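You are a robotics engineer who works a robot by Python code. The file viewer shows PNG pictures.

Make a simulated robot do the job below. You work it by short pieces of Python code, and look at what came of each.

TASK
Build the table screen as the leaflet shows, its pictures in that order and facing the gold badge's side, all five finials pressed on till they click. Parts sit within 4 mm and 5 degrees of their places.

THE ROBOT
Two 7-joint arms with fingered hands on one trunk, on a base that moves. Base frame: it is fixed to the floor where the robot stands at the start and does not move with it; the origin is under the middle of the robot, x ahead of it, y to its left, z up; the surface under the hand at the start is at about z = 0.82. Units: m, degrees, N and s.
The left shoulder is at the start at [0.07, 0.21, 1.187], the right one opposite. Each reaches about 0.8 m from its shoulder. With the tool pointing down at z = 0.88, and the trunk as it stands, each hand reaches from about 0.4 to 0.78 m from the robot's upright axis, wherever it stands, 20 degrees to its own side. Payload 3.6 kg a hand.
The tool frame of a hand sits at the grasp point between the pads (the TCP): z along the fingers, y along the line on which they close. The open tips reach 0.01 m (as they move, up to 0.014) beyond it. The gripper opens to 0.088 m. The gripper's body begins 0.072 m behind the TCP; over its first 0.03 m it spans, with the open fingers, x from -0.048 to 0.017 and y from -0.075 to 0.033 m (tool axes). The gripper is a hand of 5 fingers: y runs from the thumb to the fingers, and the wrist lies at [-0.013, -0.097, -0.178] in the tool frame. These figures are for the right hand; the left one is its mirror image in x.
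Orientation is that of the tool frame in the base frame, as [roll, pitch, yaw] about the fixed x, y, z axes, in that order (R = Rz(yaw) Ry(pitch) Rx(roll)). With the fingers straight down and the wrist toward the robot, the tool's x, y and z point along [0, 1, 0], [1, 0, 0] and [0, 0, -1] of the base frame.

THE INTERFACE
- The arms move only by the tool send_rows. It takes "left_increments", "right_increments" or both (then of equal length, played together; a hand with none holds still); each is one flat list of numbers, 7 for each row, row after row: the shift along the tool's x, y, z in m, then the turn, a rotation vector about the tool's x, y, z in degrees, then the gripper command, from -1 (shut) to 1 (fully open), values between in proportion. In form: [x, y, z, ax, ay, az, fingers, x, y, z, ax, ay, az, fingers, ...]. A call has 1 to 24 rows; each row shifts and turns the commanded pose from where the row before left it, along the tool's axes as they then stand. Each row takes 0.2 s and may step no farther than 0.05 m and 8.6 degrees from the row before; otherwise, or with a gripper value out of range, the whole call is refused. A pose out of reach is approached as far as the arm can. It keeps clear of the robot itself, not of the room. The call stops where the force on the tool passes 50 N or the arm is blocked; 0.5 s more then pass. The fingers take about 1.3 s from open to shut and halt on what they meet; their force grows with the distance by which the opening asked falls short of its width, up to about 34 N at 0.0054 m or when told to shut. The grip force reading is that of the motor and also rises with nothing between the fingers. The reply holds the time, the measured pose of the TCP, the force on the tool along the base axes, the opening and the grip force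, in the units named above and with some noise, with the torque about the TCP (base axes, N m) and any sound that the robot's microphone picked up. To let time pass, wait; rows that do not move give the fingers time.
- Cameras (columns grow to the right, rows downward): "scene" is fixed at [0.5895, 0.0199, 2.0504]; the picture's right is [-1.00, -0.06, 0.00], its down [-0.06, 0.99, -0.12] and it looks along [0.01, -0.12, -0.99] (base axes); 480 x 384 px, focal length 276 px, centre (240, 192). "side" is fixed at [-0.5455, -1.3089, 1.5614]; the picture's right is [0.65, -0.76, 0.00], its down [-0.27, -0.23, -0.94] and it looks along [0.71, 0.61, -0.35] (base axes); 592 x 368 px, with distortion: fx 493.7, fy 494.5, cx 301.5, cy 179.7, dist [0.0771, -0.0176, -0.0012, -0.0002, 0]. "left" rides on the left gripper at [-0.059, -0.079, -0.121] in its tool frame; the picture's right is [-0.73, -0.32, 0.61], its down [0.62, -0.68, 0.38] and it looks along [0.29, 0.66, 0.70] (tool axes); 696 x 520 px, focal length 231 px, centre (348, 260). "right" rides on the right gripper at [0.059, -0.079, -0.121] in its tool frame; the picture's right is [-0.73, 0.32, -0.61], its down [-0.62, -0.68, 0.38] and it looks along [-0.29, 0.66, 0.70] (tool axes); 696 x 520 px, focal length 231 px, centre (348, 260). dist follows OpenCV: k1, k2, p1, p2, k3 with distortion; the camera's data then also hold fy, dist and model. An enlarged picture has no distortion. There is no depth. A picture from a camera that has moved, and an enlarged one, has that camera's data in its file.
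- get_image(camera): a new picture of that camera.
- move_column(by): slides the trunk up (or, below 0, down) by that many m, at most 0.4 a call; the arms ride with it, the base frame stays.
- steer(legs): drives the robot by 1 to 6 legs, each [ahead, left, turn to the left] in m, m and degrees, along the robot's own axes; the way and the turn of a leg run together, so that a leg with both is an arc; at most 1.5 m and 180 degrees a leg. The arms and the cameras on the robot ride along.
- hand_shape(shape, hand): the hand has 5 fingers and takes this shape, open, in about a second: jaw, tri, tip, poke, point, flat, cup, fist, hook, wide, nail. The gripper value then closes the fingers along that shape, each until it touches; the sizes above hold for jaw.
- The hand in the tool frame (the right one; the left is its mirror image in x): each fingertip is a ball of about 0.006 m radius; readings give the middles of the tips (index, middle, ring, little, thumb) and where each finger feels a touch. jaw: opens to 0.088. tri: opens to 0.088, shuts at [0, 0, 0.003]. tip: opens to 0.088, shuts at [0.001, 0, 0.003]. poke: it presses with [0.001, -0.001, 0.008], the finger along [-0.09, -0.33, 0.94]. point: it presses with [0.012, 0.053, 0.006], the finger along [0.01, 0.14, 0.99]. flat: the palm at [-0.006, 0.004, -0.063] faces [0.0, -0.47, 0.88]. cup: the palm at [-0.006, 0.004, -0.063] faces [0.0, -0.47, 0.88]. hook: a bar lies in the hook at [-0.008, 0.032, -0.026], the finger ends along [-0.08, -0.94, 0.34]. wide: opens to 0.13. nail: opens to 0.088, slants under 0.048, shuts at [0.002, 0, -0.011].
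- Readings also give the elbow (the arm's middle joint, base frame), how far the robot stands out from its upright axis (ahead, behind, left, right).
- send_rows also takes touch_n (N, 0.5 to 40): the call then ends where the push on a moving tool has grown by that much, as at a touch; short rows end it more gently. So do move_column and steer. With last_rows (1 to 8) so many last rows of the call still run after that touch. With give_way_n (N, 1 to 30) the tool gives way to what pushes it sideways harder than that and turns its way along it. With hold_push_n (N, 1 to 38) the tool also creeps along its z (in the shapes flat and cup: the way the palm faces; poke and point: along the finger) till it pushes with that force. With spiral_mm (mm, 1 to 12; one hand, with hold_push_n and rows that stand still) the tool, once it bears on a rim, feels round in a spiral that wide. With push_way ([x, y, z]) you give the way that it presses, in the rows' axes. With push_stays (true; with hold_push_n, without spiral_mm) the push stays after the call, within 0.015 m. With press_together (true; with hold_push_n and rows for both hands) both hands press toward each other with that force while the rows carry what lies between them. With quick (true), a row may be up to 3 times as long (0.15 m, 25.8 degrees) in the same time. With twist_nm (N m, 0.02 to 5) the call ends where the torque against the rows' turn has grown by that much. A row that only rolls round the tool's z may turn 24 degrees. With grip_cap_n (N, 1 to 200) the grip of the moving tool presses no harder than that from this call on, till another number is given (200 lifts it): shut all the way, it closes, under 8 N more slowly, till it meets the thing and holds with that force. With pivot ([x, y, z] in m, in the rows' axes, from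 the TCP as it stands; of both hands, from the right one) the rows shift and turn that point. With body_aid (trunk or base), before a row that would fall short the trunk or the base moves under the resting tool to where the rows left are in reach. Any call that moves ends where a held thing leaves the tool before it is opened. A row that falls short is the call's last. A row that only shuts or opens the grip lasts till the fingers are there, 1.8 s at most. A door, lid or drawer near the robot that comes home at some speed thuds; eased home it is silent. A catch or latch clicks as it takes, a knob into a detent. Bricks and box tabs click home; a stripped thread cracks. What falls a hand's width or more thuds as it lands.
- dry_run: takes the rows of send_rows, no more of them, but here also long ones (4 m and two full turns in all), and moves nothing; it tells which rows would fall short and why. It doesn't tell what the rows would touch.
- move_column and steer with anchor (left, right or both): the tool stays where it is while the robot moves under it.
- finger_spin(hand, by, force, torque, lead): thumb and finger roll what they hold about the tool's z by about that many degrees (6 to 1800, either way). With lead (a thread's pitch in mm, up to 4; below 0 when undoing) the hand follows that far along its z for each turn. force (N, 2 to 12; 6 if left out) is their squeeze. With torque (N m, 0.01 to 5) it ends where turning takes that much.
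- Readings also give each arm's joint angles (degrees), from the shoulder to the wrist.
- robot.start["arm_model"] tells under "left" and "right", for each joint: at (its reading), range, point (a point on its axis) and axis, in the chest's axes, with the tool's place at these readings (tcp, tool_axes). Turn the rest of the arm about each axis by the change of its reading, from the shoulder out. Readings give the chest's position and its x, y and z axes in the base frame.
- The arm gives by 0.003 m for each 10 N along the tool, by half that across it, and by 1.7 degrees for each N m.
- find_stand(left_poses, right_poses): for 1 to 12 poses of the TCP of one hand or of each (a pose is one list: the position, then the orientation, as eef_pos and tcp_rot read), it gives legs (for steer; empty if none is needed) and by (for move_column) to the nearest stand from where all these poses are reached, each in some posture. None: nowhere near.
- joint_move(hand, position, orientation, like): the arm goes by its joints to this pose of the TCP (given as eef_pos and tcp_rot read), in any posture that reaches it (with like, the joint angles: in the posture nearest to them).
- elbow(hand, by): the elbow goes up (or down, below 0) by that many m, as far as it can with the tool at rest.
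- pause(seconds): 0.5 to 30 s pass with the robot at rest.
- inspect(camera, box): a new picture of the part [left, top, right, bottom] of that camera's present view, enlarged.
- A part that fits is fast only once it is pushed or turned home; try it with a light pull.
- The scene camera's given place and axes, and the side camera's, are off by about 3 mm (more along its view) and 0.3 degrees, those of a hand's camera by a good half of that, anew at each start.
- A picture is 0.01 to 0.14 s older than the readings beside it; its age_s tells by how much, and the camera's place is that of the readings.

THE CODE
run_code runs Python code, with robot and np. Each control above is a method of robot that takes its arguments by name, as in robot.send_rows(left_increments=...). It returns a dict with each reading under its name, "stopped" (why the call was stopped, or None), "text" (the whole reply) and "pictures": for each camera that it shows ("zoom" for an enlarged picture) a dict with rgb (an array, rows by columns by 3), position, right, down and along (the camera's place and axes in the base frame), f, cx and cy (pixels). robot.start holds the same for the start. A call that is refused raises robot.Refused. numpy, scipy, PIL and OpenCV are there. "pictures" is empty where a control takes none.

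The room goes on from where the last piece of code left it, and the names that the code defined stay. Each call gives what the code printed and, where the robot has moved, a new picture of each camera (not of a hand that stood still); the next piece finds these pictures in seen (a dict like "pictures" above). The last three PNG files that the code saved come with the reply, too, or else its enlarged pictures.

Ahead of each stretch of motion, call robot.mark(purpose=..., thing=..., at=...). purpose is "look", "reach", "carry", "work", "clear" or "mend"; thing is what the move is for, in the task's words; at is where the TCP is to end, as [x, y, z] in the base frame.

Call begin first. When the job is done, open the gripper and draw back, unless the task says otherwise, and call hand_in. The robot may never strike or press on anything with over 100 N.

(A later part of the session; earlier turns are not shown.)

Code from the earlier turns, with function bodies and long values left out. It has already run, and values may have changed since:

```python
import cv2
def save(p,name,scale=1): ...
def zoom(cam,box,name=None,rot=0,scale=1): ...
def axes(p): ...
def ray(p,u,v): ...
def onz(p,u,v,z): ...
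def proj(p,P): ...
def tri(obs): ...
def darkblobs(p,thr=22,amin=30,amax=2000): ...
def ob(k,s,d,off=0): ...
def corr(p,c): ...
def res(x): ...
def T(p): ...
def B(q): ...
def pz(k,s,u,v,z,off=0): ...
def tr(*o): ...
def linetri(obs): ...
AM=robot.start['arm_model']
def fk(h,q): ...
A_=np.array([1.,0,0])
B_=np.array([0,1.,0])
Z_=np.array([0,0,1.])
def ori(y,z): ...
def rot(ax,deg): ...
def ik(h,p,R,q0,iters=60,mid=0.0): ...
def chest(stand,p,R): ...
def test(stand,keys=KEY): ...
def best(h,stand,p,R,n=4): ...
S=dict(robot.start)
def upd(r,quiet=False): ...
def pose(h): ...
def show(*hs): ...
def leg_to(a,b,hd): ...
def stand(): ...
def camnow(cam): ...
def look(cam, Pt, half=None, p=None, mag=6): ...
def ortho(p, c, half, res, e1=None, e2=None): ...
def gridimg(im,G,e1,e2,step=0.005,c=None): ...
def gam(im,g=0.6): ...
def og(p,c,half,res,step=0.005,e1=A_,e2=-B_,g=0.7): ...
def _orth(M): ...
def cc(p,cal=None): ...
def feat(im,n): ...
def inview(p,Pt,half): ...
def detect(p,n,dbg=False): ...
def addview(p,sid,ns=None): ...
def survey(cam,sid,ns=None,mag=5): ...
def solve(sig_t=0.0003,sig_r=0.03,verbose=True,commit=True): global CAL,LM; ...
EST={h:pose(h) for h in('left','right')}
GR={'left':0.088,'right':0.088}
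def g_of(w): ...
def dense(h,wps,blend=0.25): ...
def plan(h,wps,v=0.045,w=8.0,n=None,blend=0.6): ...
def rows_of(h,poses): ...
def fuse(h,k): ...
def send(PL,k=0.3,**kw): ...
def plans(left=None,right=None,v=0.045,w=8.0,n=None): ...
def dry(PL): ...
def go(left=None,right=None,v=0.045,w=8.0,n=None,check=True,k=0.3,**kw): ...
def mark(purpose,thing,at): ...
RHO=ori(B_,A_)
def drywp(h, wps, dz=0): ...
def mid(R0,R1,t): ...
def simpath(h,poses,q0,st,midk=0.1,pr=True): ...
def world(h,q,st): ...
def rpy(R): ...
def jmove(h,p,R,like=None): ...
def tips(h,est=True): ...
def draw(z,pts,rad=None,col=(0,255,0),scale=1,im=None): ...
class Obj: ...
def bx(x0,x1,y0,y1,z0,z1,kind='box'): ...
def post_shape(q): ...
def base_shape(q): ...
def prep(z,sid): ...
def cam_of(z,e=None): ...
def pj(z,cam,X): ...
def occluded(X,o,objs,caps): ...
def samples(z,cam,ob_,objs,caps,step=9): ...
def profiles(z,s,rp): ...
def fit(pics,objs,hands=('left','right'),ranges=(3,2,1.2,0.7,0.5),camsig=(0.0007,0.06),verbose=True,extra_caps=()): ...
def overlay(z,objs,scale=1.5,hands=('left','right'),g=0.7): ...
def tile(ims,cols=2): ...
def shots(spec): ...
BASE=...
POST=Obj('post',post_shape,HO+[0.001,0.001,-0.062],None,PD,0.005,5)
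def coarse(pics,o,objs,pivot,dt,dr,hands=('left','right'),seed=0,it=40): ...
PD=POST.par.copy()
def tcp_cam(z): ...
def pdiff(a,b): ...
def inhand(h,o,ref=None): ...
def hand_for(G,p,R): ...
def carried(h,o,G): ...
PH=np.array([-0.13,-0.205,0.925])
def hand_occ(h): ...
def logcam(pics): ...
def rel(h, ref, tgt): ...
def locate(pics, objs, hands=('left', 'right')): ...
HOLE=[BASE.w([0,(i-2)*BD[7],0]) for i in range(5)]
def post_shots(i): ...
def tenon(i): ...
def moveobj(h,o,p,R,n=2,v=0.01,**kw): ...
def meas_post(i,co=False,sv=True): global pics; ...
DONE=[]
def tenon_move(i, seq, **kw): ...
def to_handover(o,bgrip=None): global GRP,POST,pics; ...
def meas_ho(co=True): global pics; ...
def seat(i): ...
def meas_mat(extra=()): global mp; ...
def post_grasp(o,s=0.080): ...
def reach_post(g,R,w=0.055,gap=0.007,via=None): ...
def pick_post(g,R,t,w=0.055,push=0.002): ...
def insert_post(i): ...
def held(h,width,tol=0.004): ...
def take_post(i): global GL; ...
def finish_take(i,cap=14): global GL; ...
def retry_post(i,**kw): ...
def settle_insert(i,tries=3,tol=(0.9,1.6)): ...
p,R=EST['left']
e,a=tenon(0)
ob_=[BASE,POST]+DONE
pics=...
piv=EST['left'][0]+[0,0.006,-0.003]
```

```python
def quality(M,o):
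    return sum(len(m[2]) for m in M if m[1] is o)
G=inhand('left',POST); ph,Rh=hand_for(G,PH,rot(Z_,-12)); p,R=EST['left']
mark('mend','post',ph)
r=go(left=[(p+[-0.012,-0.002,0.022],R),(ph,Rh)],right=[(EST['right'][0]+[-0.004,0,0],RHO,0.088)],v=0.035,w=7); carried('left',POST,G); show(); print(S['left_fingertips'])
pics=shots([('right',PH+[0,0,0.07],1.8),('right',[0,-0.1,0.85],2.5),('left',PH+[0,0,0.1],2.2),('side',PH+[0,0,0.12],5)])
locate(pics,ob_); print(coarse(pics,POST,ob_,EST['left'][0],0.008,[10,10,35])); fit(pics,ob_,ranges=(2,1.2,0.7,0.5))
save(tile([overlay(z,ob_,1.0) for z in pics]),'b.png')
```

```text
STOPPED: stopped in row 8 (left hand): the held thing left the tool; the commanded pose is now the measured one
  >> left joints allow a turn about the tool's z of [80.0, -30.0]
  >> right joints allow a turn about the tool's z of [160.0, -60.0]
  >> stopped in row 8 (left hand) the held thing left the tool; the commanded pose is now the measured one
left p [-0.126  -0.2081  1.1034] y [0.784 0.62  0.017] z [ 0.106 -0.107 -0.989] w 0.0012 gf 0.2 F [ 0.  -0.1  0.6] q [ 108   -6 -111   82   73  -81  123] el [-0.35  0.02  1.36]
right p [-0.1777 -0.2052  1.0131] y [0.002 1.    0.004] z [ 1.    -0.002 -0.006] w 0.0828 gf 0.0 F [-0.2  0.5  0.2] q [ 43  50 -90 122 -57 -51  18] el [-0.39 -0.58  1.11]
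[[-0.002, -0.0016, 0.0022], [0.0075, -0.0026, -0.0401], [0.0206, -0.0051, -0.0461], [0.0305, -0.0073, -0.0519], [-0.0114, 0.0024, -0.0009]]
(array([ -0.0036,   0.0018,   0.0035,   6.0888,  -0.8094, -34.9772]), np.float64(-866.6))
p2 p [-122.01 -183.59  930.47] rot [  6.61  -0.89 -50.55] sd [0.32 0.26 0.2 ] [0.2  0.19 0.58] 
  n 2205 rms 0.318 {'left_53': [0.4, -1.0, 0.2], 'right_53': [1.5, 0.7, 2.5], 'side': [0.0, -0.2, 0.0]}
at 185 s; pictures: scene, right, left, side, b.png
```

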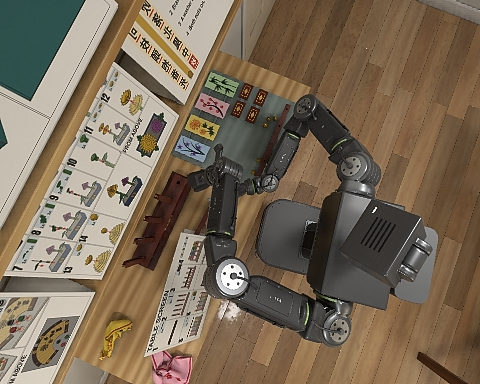

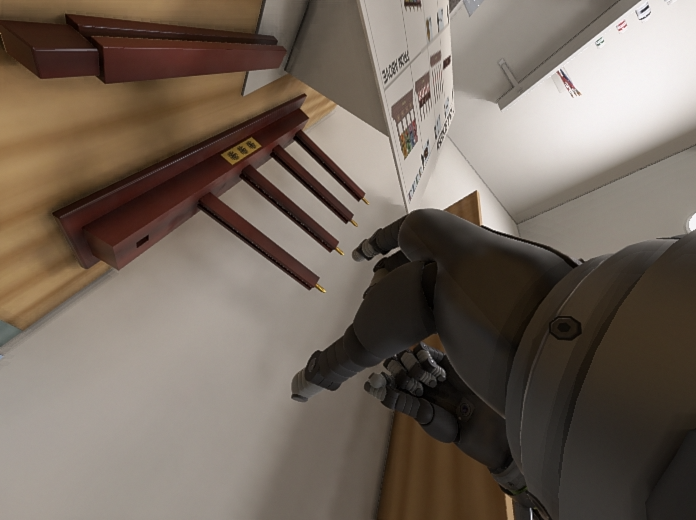

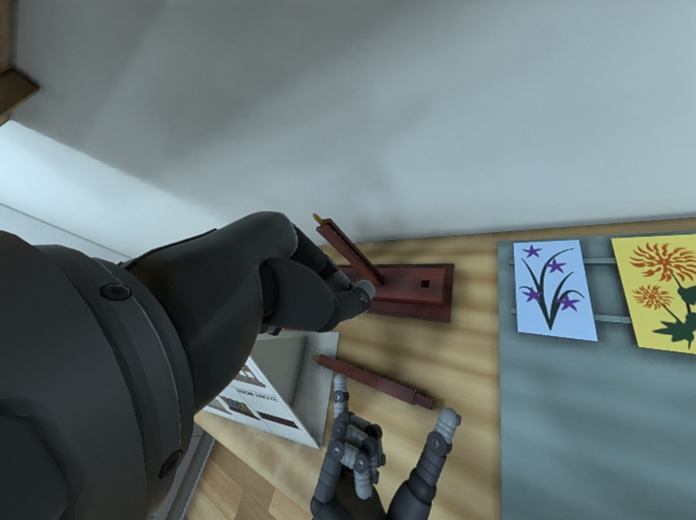

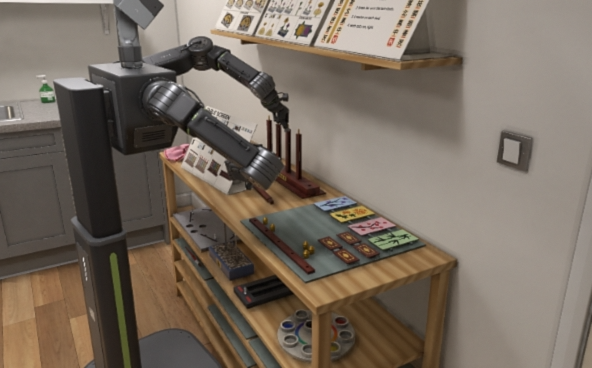

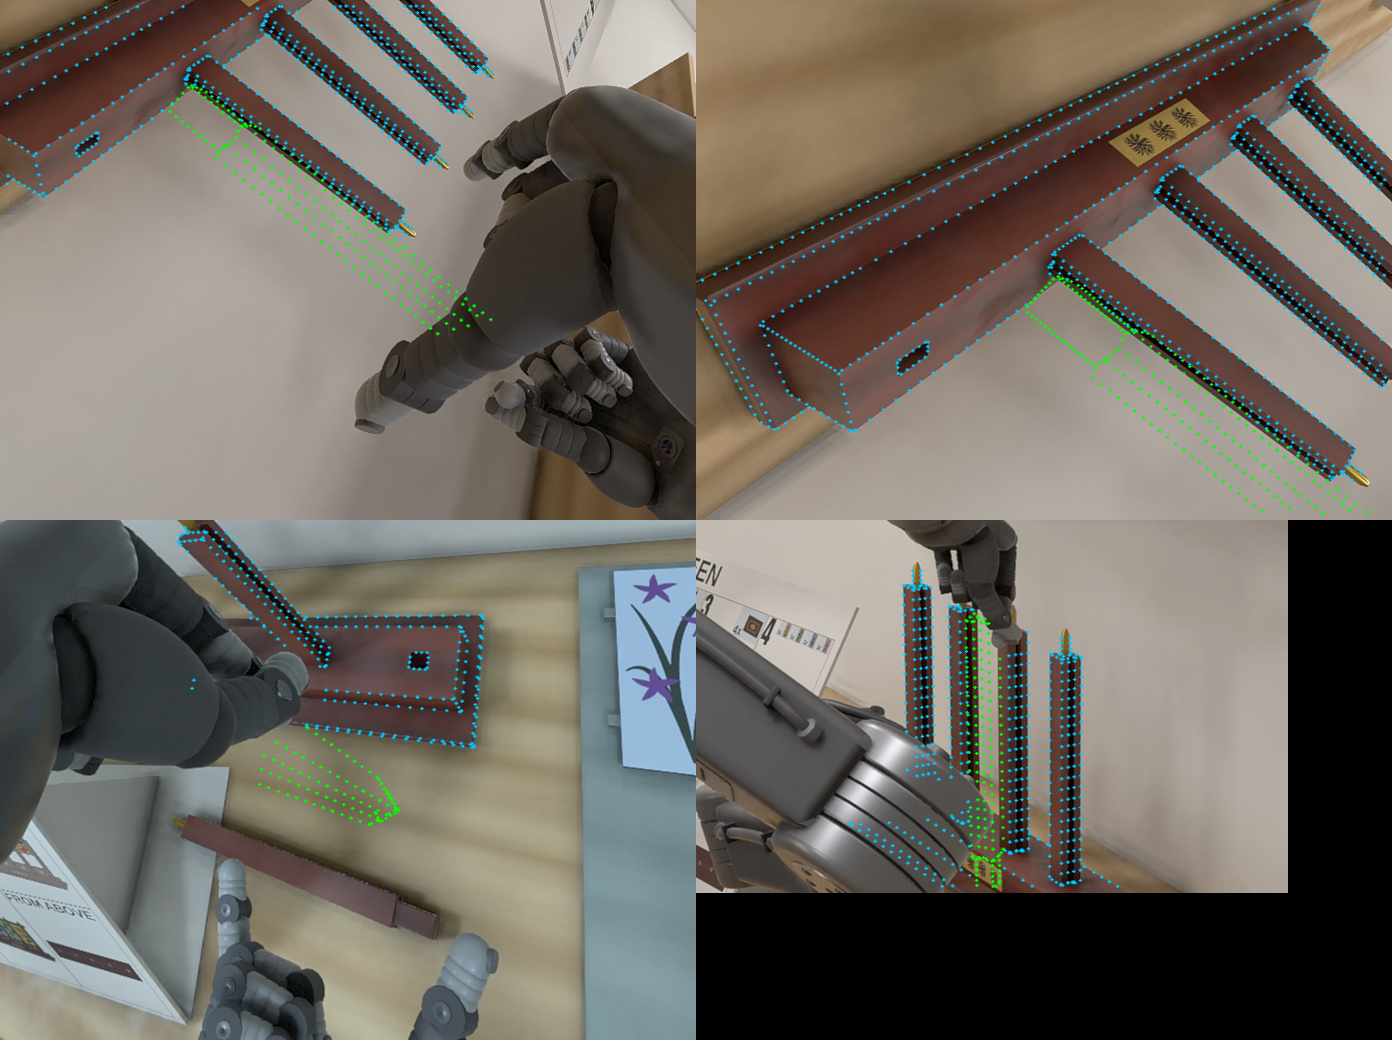

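```python
import inspect as _i
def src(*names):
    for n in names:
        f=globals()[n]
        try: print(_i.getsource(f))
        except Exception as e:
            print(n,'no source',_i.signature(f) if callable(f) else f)
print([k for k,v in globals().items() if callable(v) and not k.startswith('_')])
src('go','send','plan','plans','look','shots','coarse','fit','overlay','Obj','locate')
```

```text
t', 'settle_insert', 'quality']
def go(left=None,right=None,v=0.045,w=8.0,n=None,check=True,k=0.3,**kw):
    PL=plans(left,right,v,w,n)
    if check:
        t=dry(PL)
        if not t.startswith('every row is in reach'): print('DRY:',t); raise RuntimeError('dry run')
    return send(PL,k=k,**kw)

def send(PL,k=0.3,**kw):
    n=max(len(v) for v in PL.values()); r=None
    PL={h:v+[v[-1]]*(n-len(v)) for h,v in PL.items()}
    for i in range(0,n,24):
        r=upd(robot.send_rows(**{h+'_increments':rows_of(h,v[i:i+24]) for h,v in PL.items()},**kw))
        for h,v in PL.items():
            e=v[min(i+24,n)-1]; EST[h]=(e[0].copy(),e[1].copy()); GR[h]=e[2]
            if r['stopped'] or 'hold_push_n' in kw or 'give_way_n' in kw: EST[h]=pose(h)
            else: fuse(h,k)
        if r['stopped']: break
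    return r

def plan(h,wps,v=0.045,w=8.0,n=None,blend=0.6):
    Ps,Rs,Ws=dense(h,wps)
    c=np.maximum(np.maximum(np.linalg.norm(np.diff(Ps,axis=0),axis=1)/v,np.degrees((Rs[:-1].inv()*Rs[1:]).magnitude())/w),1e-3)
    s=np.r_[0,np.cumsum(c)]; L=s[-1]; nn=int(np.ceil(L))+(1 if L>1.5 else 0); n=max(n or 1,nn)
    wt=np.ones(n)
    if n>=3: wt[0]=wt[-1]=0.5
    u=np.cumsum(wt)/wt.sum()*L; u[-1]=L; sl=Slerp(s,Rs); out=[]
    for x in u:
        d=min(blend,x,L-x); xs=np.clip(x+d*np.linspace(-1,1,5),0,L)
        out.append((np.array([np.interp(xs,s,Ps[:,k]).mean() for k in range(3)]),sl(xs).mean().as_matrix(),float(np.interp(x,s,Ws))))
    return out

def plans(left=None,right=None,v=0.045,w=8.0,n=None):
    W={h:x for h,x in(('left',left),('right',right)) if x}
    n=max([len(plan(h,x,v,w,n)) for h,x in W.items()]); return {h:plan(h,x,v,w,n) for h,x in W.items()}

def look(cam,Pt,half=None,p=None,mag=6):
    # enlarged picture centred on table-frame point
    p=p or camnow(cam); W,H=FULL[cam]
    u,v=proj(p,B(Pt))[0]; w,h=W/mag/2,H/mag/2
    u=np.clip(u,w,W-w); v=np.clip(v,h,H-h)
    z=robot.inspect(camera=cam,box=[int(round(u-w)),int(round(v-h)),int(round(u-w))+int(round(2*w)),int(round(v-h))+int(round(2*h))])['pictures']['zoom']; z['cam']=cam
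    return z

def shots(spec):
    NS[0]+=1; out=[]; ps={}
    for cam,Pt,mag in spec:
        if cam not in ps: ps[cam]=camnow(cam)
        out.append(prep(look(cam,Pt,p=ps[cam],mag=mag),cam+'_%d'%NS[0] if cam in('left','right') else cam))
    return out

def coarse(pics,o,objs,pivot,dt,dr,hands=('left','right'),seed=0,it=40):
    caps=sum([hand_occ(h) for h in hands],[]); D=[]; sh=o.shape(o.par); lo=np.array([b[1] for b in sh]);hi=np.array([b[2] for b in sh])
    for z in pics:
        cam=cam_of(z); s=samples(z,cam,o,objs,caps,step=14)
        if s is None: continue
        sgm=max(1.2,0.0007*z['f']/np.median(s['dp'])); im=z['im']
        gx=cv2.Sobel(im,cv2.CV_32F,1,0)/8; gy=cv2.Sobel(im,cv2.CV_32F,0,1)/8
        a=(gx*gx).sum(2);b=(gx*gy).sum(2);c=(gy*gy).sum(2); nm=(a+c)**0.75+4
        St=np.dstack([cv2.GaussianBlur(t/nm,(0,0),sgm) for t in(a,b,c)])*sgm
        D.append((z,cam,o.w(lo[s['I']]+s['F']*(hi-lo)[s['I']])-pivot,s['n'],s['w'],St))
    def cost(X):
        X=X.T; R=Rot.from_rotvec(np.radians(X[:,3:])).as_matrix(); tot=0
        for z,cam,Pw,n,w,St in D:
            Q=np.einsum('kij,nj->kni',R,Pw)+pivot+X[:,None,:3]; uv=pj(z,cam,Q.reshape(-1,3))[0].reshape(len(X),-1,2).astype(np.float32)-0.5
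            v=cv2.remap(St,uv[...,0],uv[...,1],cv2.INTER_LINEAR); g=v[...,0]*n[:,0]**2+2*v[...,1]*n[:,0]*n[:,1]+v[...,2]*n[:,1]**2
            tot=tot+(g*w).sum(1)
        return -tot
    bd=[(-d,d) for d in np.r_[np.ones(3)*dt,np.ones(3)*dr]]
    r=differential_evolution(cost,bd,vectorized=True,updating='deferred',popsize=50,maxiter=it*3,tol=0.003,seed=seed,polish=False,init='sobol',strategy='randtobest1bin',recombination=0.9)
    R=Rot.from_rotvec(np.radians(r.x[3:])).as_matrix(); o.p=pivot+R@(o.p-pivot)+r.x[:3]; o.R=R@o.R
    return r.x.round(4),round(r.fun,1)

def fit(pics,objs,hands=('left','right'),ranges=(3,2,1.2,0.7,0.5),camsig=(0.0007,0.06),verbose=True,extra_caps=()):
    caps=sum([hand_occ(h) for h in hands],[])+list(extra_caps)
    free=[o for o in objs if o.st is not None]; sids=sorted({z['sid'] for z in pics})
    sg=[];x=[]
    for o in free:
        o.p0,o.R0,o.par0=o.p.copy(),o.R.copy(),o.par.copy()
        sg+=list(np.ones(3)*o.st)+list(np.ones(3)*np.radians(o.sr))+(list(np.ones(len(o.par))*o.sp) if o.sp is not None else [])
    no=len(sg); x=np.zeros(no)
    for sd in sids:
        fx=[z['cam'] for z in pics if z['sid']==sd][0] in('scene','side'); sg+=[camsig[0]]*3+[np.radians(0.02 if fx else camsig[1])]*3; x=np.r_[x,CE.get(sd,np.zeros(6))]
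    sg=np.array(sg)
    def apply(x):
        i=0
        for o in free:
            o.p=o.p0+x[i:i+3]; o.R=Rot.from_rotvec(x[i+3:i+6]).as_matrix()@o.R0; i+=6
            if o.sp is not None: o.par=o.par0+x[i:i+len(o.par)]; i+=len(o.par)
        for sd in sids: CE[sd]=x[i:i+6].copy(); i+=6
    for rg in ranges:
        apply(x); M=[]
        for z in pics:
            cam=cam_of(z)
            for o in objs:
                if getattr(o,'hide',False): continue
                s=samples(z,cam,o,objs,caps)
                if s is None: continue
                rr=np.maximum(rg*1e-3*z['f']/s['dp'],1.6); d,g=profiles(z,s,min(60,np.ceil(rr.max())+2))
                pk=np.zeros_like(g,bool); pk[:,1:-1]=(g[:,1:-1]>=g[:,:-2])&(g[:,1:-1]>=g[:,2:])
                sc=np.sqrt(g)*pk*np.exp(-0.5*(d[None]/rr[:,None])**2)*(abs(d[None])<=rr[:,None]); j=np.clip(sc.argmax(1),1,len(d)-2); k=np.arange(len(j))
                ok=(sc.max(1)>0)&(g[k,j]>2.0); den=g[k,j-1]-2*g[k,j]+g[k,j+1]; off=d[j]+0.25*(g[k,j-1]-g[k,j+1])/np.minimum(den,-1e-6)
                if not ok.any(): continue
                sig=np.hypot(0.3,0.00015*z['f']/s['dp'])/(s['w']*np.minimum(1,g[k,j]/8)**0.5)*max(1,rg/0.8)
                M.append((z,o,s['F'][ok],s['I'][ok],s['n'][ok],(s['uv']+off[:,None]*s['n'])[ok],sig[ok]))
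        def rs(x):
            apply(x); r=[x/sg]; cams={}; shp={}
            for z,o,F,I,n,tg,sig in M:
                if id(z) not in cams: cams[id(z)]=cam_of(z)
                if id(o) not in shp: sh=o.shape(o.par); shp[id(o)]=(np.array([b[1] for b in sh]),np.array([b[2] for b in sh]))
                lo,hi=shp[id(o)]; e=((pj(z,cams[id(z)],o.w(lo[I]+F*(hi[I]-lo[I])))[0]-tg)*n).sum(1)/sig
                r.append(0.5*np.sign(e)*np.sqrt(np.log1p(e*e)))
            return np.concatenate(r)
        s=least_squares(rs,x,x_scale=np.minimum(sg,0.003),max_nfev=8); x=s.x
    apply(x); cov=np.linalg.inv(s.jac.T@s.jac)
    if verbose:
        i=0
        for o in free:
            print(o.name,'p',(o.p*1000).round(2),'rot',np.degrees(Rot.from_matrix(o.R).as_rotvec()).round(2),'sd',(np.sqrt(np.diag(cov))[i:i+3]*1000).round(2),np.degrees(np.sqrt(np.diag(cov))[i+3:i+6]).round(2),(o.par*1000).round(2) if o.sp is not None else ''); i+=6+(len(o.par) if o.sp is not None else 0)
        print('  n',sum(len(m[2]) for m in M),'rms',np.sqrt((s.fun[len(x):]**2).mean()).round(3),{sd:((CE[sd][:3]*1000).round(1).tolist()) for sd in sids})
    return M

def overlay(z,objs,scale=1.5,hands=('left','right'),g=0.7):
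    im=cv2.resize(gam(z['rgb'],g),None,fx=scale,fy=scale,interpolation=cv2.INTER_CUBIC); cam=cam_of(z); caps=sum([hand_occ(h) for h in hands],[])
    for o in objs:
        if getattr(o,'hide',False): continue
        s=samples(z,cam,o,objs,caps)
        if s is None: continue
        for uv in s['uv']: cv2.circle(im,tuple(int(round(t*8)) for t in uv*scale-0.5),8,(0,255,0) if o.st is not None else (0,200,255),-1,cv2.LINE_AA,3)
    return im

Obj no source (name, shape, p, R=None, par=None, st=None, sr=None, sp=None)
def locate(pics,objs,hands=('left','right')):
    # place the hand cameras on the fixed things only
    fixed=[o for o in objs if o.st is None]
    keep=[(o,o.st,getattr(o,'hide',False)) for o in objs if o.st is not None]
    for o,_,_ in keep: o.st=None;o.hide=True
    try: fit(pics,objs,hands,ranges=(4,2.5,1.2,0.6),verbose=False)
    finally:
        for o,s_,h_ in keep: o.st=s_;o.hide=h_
at 185 s; pictures: none, as the robot has not moved
```

```python
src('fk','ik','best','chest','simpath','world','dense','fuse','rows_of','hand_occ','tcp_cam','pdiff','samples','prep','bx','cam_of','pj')
ps={c:camnow(c) for c in('scene','side','left','right')}
for c in ('scene','left','right'): save(c+'.png',gam(ps[c]['rgb'],0.7)) if False else None
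```

```text
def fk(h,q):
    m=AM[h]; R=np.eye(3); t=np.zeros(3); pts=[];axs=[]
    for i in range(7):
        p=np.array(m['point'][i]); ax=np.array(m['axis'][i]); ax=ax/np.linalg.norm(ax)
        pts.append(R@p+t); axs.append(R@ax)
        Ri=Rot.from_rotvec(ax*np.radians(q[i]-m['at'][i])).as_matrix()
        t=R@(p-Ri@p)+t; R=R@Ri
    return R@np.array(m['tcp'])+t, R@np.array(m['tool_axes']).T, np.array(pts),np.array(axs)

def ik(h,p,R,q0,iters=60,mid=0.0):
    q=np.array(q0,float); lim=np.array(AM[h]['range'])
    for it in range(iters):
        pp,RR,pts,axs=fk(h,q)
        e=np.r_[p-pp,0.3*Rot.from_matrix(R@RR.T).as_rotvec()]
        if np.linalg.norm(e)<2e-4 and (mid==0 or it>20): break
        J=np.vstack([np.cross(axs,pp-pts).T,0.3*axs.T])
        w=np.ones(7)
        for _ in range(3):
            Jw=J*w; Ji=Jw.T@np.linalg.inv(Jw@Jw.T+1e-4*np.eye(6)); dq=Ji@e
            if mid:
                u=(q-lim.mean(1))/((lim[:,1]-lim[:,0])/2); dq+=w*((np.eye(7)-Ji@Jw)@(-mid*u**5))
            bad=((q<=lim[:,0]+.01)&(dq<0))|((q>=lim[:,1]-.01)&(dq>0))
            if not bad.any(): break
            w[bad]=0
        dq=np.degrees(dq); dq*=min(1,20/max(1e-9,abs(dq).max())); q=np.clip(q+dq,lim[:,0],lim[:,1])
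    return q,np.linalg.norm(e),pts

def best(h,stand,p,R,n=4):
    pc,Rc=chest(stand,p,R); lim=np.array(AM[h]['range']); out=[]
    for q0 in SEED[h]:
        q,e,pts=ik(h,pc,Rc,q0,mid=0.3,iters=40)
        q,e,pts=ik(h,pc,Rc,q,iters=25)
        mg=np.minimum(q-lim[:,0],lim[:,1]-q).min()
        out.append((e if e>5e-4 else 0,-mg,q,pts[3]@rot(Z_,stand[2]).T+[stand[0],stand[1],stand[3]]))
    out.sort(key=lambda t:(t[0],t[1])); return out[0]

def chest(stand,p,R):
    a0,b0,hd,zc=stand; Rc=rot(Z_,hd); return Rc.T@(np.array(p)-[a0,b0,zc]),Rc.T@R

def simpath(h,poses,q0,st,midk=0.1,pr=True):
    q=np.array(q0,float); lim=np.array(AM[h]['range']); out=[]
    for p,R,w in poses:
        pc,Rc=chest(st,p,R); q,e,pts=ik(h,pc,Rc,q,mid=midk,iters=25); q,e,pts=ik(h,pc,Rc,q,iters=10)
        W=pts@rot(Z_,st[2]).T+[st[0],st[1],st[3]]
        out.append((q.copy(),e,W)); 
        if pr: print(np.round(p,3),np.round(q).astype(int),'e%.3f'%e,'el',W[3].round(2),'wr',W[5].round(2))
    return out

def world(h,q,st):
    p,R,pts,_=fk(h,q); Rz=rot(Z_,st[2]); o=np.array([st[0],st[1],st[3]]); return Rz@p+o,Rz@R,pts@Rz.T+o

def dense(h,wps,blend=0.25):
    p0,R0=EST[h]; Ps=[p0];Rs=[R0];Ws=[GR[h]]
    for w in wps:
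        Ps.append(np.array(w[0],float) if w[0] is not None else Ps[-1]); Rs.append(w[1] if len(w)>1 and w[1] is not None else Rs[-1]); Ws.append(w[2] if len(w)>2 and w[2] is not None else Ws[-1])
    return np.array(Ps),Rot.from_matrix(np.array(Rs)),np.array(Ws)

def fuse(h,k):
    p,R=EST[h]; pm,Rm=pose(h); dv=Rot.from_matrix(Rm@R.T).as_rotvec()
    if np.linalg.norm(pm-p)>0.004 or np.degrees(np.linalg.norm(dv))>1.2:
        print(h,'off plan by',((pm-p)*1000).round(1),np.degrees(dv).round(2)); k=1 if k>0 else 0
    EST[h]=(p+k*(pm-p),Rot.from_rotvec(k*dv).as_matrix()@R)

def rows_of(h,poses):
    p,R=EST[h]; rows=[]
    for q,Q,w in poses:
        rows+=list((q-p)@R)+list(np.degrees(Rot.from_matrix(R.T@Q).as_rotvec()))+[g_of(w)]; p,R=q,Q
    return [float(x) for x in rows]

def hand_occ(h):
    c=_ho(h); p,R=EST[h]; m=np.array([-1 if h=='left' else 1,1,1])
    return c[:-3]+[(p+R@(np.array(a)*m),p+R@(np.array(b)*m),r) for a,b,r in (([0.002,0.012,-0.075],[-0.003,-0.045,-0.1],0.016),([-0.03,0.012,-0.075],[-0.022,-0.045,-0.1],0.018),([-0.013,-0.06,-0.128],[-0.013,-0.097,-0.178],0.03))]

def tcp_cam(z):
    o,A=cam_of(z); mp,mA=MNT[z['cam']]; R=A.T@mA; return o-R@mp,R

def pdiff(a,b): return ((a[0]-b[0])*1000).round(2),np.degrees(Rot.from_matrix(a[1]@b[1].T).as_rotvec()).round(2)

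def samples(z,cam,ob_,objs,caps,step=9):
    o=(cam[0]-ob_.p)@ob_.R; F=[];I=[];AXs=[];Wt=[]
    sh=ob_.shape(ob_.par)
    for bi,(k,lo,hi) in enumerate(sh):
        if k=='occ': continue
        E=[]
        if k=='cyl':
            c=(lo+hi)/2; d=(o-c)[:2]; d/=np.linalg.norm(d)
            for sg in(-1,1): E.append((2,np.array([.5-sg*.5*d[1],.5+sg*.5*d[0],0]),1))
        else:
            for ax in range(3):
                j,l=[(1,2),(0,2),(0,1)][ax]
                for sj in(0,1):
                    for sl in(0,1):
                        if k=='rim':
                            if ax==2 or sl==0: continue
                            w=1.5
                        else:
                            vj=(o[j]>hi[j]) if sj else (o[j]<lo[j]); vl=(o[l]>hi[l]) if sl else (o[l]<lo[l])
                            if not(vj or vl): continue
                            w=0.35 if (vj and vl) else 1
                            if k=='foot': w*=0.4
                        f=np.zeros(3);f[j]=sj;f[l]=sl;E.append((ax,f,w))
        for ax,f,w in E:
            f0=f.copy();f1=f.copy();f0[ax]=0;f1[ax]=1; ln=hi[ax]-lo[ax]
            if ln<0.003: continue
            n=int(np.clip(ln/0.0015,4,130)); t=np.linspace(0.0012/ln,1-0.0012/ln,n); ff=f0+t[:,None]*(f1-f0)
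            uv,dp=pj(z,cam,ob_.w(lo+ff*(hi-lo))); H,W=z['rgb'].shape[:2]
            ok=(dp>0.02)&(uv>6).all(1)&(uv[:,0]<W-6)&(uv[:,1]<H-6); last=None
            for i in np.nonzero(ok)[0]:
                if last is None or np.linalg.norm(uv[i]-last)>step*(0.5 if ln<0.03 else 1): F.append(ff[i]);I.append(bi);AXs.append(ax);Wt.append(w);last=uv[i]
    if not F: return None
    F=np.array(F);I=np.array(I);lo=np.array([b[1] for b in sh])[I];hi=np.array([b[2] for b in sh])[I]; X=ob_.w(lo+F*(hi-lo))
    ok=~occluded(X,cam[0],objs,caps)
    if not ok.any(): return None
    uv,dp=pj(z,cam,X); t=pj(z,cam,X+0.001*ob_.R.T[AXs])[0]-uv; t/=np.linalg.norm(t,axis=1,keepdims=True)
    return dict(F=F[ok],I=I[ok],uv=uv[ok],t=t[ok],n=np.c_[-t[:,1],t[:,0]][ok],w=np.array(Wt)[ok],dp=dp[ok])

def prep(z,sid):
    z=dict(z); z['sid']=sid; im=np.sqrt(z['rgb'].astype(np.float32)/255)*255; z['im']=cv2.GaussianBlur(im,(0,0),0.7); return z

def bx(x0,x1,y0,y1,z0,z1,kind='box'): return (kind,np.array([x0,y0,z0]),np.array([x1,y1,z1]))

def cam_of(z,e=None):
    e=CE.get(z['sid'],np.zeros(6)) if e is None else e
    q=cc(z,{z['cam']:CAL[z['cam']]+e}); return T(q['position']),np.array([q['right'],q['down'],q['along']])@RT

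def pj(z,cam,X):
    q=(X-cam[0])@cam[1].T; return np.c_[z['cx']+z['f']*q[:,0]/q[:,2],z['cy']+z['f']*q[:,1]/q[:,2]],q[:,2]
at 185 s; pictures: none, as the robot has not moved
```

```python
c=np.array([-0.16,-0.09,0.835])
zs=[look('scene',c,mag=3),look('side',c,mag=4),look('left',c,mag=1.3),look('right',c,mag=1.3)]
save(tile([cv2.resize(gam(z['rgb'],0.7),(800,600)) for z in zs]),'a.png')
show()
```

```text
left p [-0.126  -0.2081  1.1034] y [0.784 0.62  0.017] z [ 0.106 -0.107 -0.989] w 0.0012 gf 0.2 F [ 0.  -0.1  0.6] q [ 108   -6 -111   82   73  -81  123] el [-0.35  0.02  1.36]
right p [-0.1777 -0.2052  1.0131] y [0.002 1.    0.004] z [ 1.    -0.002 -0.006] w 0.0828 gf 0.0 F [-0.2  0.5  0.2] q [ 43  50 -90 122 -57 -51  18] el [-0.39 -0.58  1.11]
at 185 s; pictures: a.png
```

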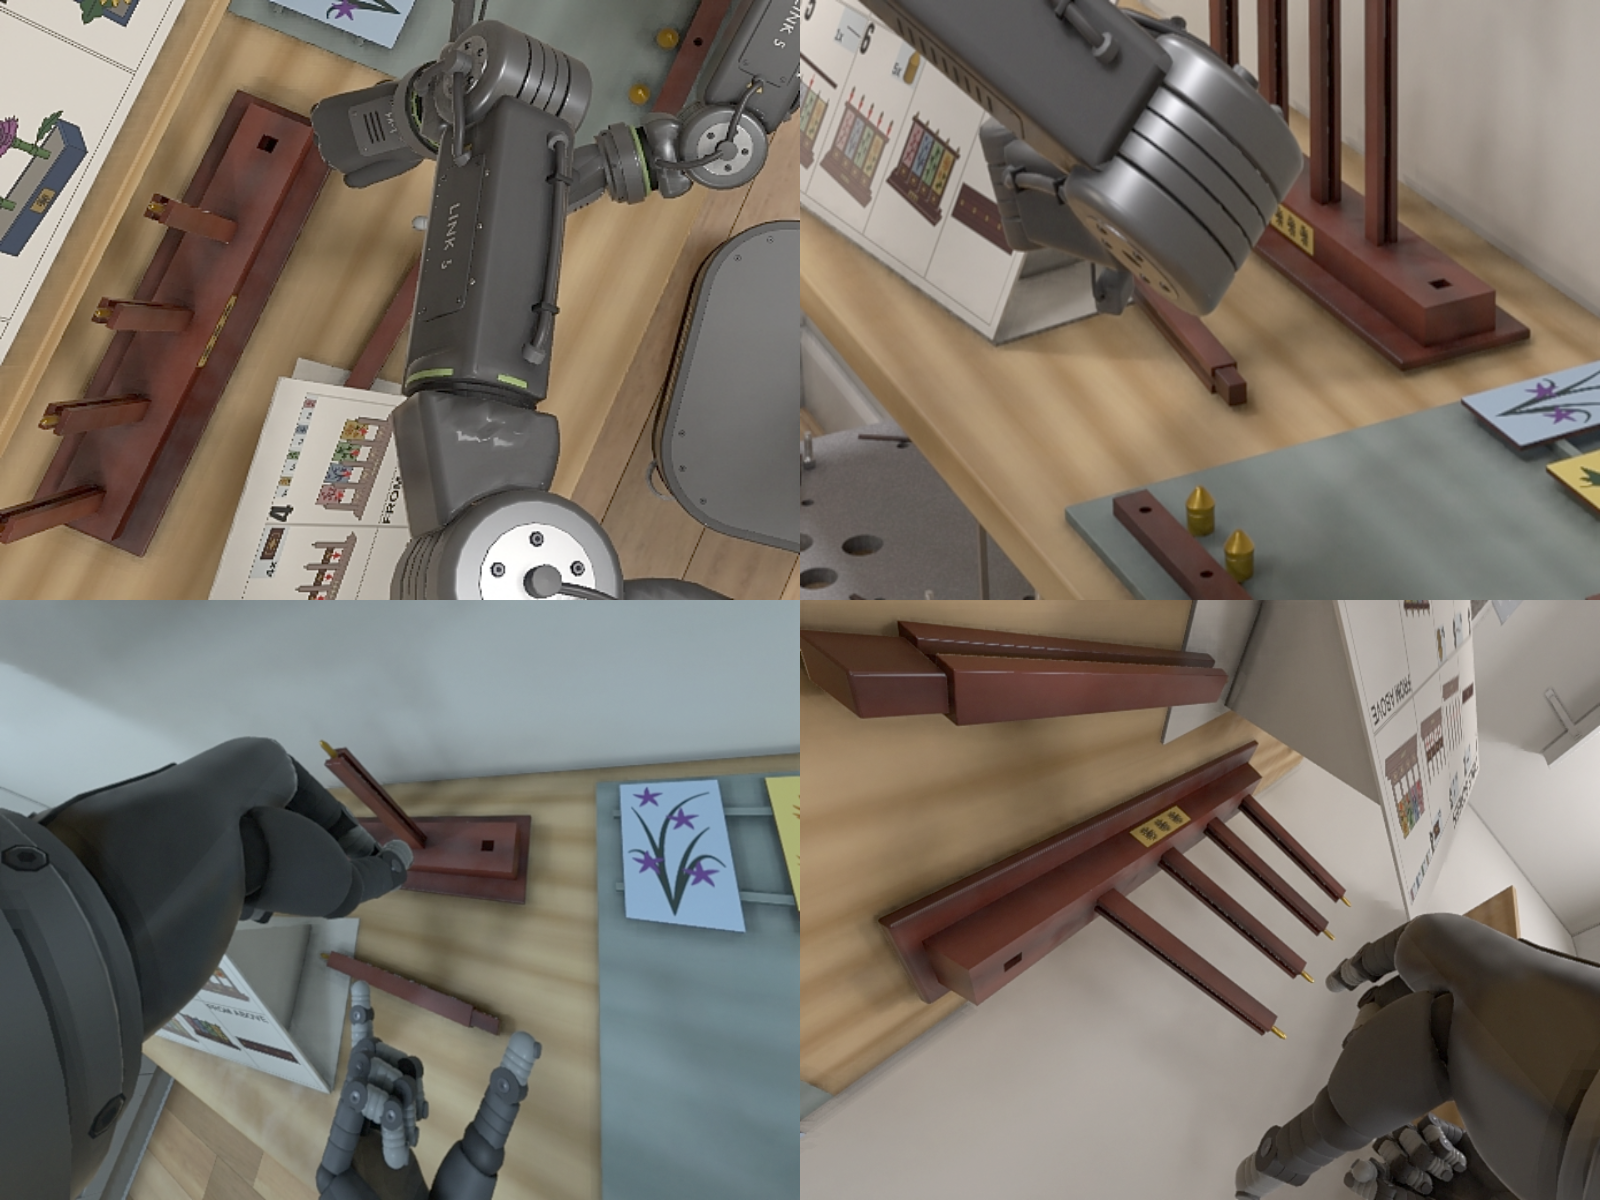

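```python
z=zs[2]; H,W=z['rgb'].shape[:2]; q=cc(z)
pin=T(onz(q,321*W/800,356*H/600,0.836)); ten=T(onz(q,499*W/800,427*H/600,0.832)); print(pin,ten,np.linalg.norm(pin-ten))
ax=(pin-ten)/np.linalg.norm(pin-ten); y=np.cross(Z_,ax); y/=np.linalg.norm(y)
POST=Obj('post5',post_shape,ten+ax*0.026,ori(y,ax),PD,0.005,5)
pics=shots([('left',c,2.5),('left',[0,-0.1,0.87],2.5),('right',[-0.16,-0.1,0.835],1.6),('right',[0,-0.1,0.85],2.0),('side',c,5)])
ob_=[BASE,POST]+DONE
locate(pics,ob_)
print(coarse(pics,POST,ob_,POST.w([0,0,0.09]),0.006,[3,3,3]))
M=fit(pics,ob_,ranges=(3,2,1.2,0.7,0.5))
save(tile([overlay(z,ob_,1.1) for z in pics]),'b.png'); print(POST.R.round(3),POST.w([0,0,-0.026]),POST.w([0,0,0.21]))
```

```text
[-0.1638  0.0314  0.836 ] [-0.1797 -0.2016  0.832 ] 0.23352298838806285
(array([ 0.002 ,  0.0001, -0.0028,  0.0645,  0.5564, -0.6131]), np.float64(-1481.9))
post5 p [-176.63 -175.2   829.39] rot [-65.09  70.61  66.66] sd [0.13 0.15 0.16] [0.06 0.27 0.05] 
  n 2963 rms 0.304 {'left_54': [0.5, -1.2, 0.1], 'right_54': [1.5, 0.9, 2.5], 'side': [0.1, -0.0, -0.0]}
[[-0.002 -0.997  0.078]
 [ 0.02   0.077  0.997]
 [-1.     0.004  0.02 ]] [-0.1786 -0.2011  0.8289] [-0.1603  0.0341  0.8336]
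at 185 s; pictures: b.png
```

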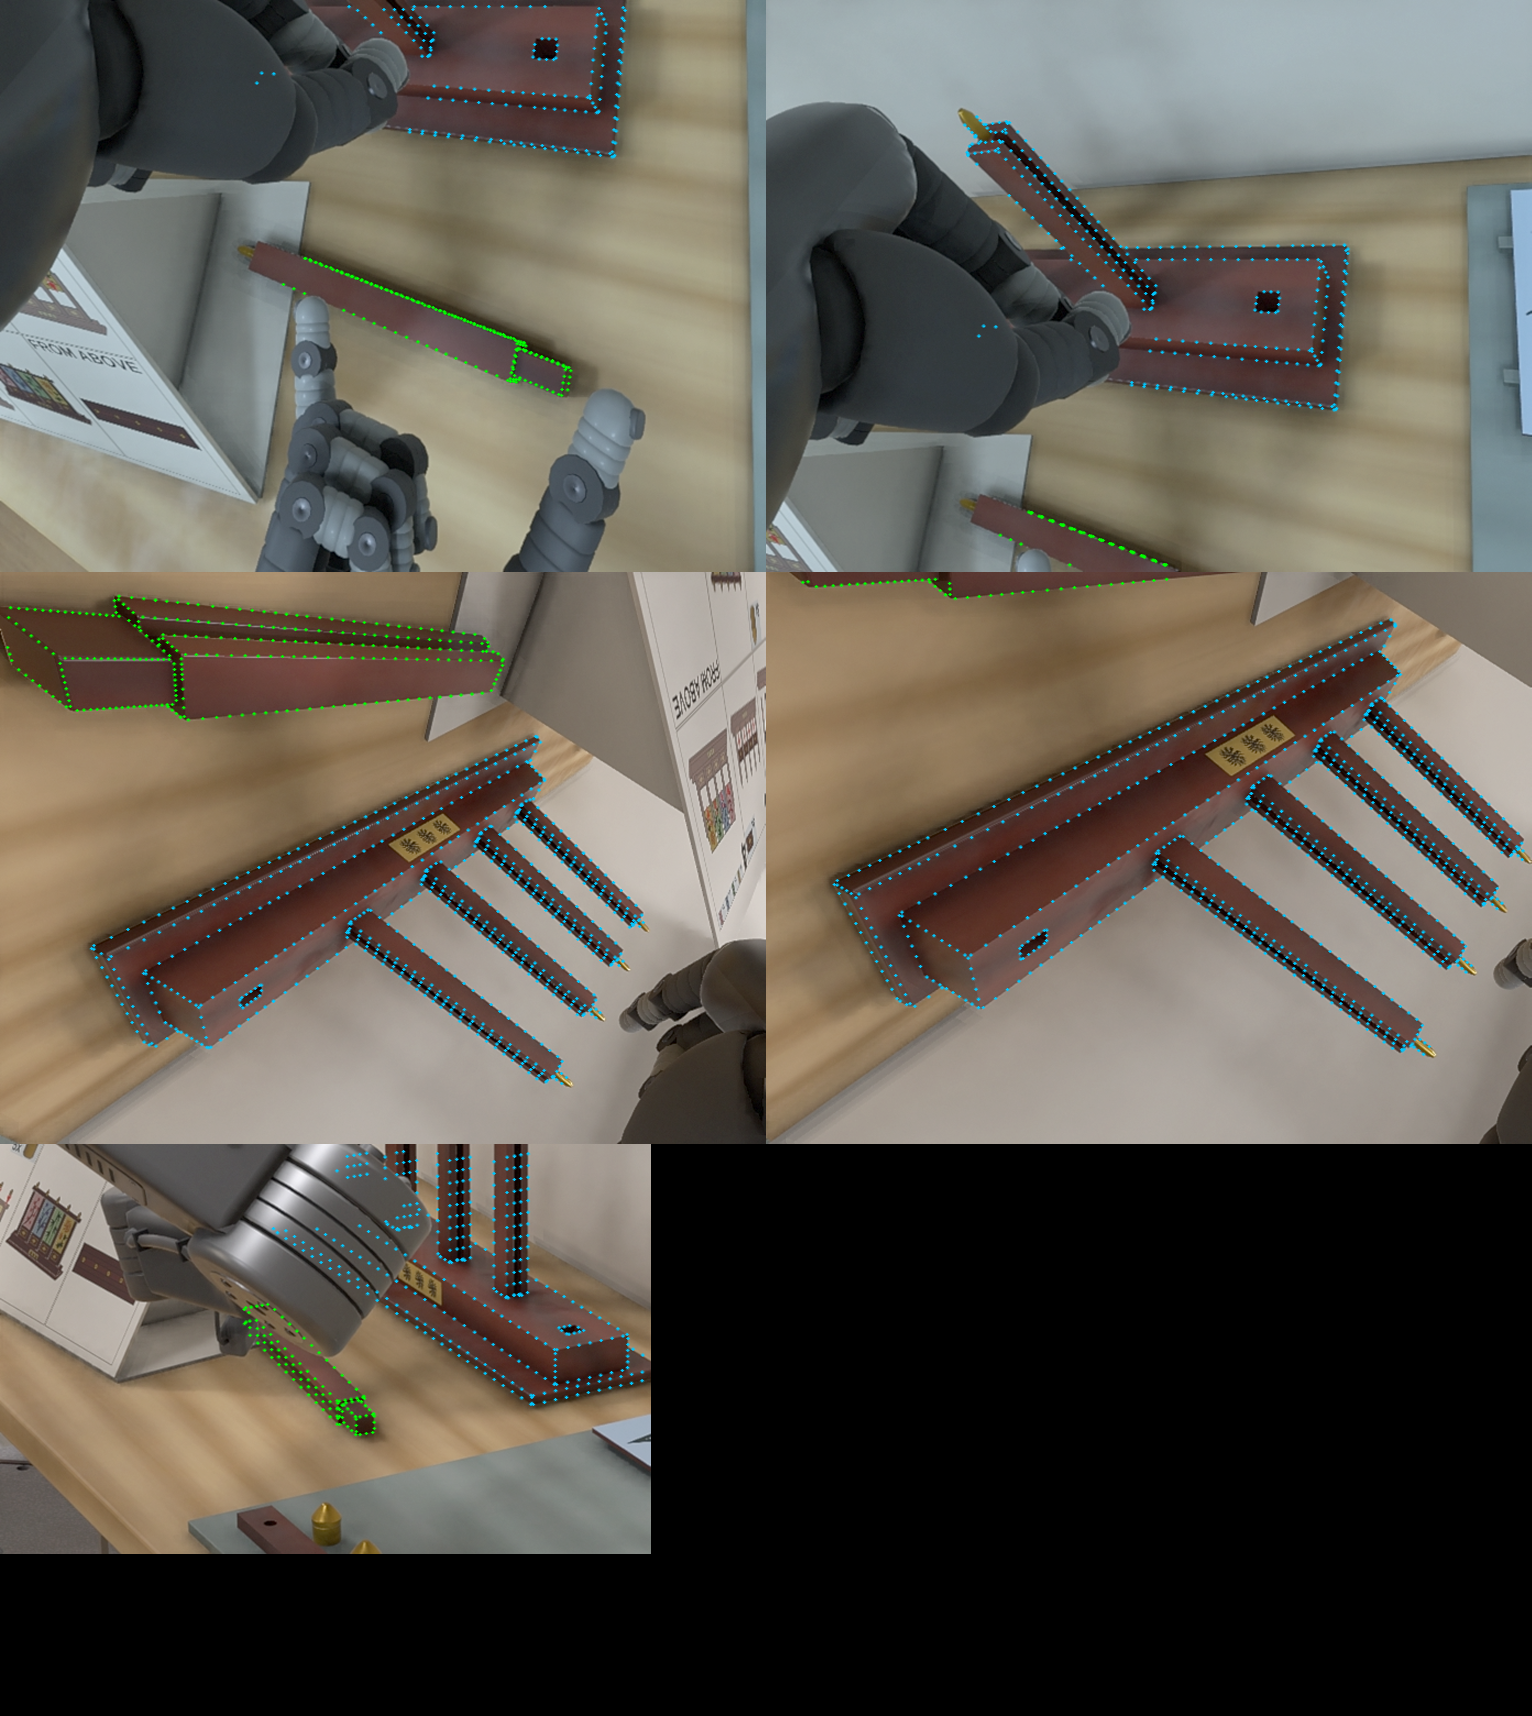

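```python
print(pdiff(tcp_cam(pics[0]),EST['left']),pdiff(tcp_cam(pics[2]),EST['right']))
st=stand(); print(st, AM['left']['range'])
g=POST.w([0,0,0.080]); ax=POST.R[:,2].copy(); ax[2]=0; y=np.cross(ax,Z_); y/=np.linalg.norm(y); Rg=ori(y,-Z_); g=g+[0,0,0.002]; print(g,Rg.round(2))
LHO=ori(-B_,A_); PH2=np.array([-0.13,-0.205,0.90])
Gl=inhand('left',POST,(g,Rg)); Rp=np.eye(3) if (LHO@Gl[1])[0,0]>0 else rot(Z_,180)
pl,Rl=hand_for(Gl,PH2,Rp); print(pl,Rl.round(2))
E0=dict(EST); G0=dict(GR)
wl=[([-0.15,-0.13,1.06],mid(EST['left'][1],Rg,0.6),0.05),(g+[0,0,0.06],Rg),(g,Rg),(g+[-0.003,-0.03,0.03],Rg),([-0.165,-0.18,0.92],mid(Rg,Rl,0.3)),(pl,Rl),([-0.19,-0.18,0.975],Rl)]
o=simpath('left',plan('left',wl)[::2],S['left_joint angles'],st)
RTK=ori(B_,A_*np.sin(np.radians(50))-Z_*np.cos(np.radians(50)))
wr=[([-0.2,-0.33,1.06],mid(RHO,RTK,0.5)),([-0.17,-0.27,1.13],RTK),(PH2+[0,0,0.172],RTK),(HOLE[0]+[0,0,0.035+0.172],RTK),(HOLE[0]+[0,0,0.172],RTK)]
o=simpath('right',plan('right',wr),S['right_joint angles'],st)
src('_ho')
```

```text
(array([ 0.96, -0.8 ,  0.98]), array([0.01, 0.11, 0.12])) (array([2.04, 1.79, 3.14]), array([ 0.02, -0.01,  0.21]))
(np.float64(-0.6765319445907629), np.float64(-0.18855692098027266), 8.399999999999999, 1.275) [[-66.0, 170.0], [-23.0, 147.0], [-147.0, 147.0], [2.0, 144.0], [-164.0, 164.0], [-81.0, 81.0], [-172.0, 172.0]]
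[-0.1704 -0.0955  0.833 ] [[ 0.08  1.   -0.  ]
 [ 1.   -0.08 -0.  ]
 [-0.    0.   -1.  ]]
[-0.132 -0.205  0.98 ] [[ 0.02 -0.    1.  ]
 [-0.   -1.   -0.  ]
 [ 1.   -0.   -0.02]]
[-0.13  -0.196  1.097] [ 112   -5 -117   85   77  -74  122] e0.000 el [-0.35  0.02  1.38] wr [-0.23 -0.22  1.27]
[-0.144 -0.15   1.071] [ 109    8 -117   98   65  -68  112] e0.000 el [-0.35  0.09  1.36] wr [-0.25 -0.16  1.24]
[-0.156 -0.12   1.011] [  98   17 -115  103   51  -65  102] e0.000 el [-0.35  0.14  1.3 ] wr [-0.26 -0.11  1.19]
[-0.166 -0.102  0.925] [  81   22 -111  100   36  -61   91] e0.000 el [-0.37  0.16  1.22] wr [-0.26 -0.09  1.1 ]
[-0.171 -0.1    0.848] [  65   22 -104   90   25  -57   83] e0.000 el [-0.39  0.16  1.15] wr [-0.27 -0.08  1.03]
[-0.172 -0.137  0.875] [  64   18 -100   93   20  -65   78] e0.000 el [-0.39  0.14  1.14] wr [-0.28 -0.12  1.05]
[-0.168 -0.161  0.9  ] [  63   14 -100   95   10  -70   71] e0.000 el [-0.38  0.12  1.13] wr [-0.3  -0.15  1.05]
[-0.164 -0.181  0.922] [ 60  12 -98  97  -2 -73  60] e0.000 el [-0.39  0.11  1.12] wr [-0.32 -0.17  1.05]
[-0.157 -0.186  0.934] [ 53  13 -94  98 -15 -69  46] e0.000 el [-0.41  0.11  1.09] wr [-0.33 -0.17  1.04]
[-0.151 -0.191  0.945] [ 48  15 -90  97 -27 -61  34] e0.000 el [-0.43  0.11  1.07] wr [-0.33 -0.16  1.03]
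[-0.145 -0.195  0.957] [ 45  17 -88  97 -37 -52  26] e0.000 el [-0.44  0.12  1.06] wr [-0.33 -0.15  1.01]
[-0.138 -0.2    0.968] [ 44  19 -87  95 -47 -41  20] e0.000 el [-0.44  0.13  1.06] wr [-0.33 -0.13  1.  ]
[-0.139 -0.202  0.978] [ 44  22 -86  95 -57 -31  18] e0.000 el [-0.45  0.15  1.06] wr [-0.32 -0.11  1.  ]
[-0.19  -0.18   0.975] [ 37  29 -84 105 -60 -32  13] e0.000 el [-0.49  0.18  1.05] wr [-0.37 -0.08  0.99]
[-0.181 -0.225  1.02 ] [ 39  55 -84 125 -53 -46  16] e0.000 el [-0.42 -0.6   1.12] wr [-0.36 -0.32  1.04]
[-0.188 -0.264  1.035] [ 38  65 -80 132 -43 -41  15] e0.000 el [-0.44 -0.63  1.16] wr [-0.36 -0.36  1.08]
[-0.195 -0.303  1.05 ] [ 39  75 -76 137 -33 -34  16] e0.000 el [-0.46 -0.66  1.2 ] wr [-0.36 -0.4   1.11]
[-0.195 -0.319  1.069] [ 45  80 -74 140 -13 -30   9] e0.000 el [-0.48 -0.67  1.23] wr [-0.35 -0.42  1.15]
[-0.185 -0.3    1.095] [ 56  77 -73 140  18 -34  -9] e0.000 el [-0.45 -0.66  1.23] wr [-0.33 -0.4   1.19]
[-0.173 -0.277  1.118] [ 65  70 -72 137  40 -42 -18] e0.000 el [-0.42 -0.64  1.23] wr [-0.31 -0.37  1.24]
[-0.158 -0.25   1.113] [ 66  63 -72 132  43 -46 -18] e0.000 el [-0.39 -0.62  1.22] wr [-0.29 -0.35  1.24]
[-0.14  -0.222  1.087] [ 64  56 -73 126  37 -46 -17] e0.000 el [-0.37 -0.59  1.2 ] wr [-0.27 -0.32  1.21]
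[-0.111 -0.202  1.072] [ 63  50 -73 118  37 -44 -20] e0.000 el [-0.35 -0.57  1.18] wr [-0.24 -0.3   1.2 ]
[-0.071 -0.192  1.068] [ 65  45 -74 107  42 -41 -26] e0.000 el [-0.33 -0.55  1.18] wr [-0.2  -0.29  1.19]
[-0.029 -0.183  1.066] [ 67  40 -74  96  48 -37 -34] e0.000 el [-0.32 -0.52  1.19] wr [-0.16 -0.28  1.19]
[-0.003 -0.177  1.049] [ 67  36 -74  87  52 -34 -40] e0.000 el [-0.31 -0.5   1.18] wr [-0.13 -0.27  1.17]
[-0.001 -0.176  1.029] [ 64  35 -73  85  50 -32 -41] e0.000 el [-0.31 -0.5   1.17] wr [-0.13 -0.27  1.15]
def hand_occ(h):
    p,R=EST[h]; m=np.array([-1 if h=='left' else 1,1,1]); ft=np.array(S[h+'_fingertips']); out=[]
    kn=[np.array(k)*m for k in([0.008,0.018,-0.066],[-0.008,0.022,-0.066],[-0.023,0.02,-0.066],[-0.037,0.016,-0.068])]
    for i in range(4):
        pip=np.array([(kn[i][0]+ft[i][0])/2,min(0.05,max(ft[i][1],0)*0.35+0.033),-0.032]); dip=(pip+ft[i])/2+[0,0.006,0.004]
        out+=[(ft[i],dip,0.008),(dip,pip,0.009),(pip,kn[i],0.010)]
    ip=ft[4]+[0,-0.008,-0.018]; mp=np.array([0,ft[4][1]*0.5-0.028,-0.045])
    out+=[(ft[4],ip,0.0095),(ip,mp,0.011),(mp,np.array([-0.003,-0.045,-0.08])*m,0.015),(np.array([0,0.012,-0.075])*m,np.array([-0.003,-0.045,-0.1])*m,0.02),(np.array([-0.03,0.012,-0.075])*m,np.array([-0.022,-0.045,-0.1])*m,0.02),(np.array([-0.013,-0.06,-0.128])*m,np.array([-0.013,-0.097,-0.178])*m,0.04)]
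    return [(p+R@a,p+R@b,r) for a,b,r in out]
at 185 s; pictures: none, as the robot has not moved
```

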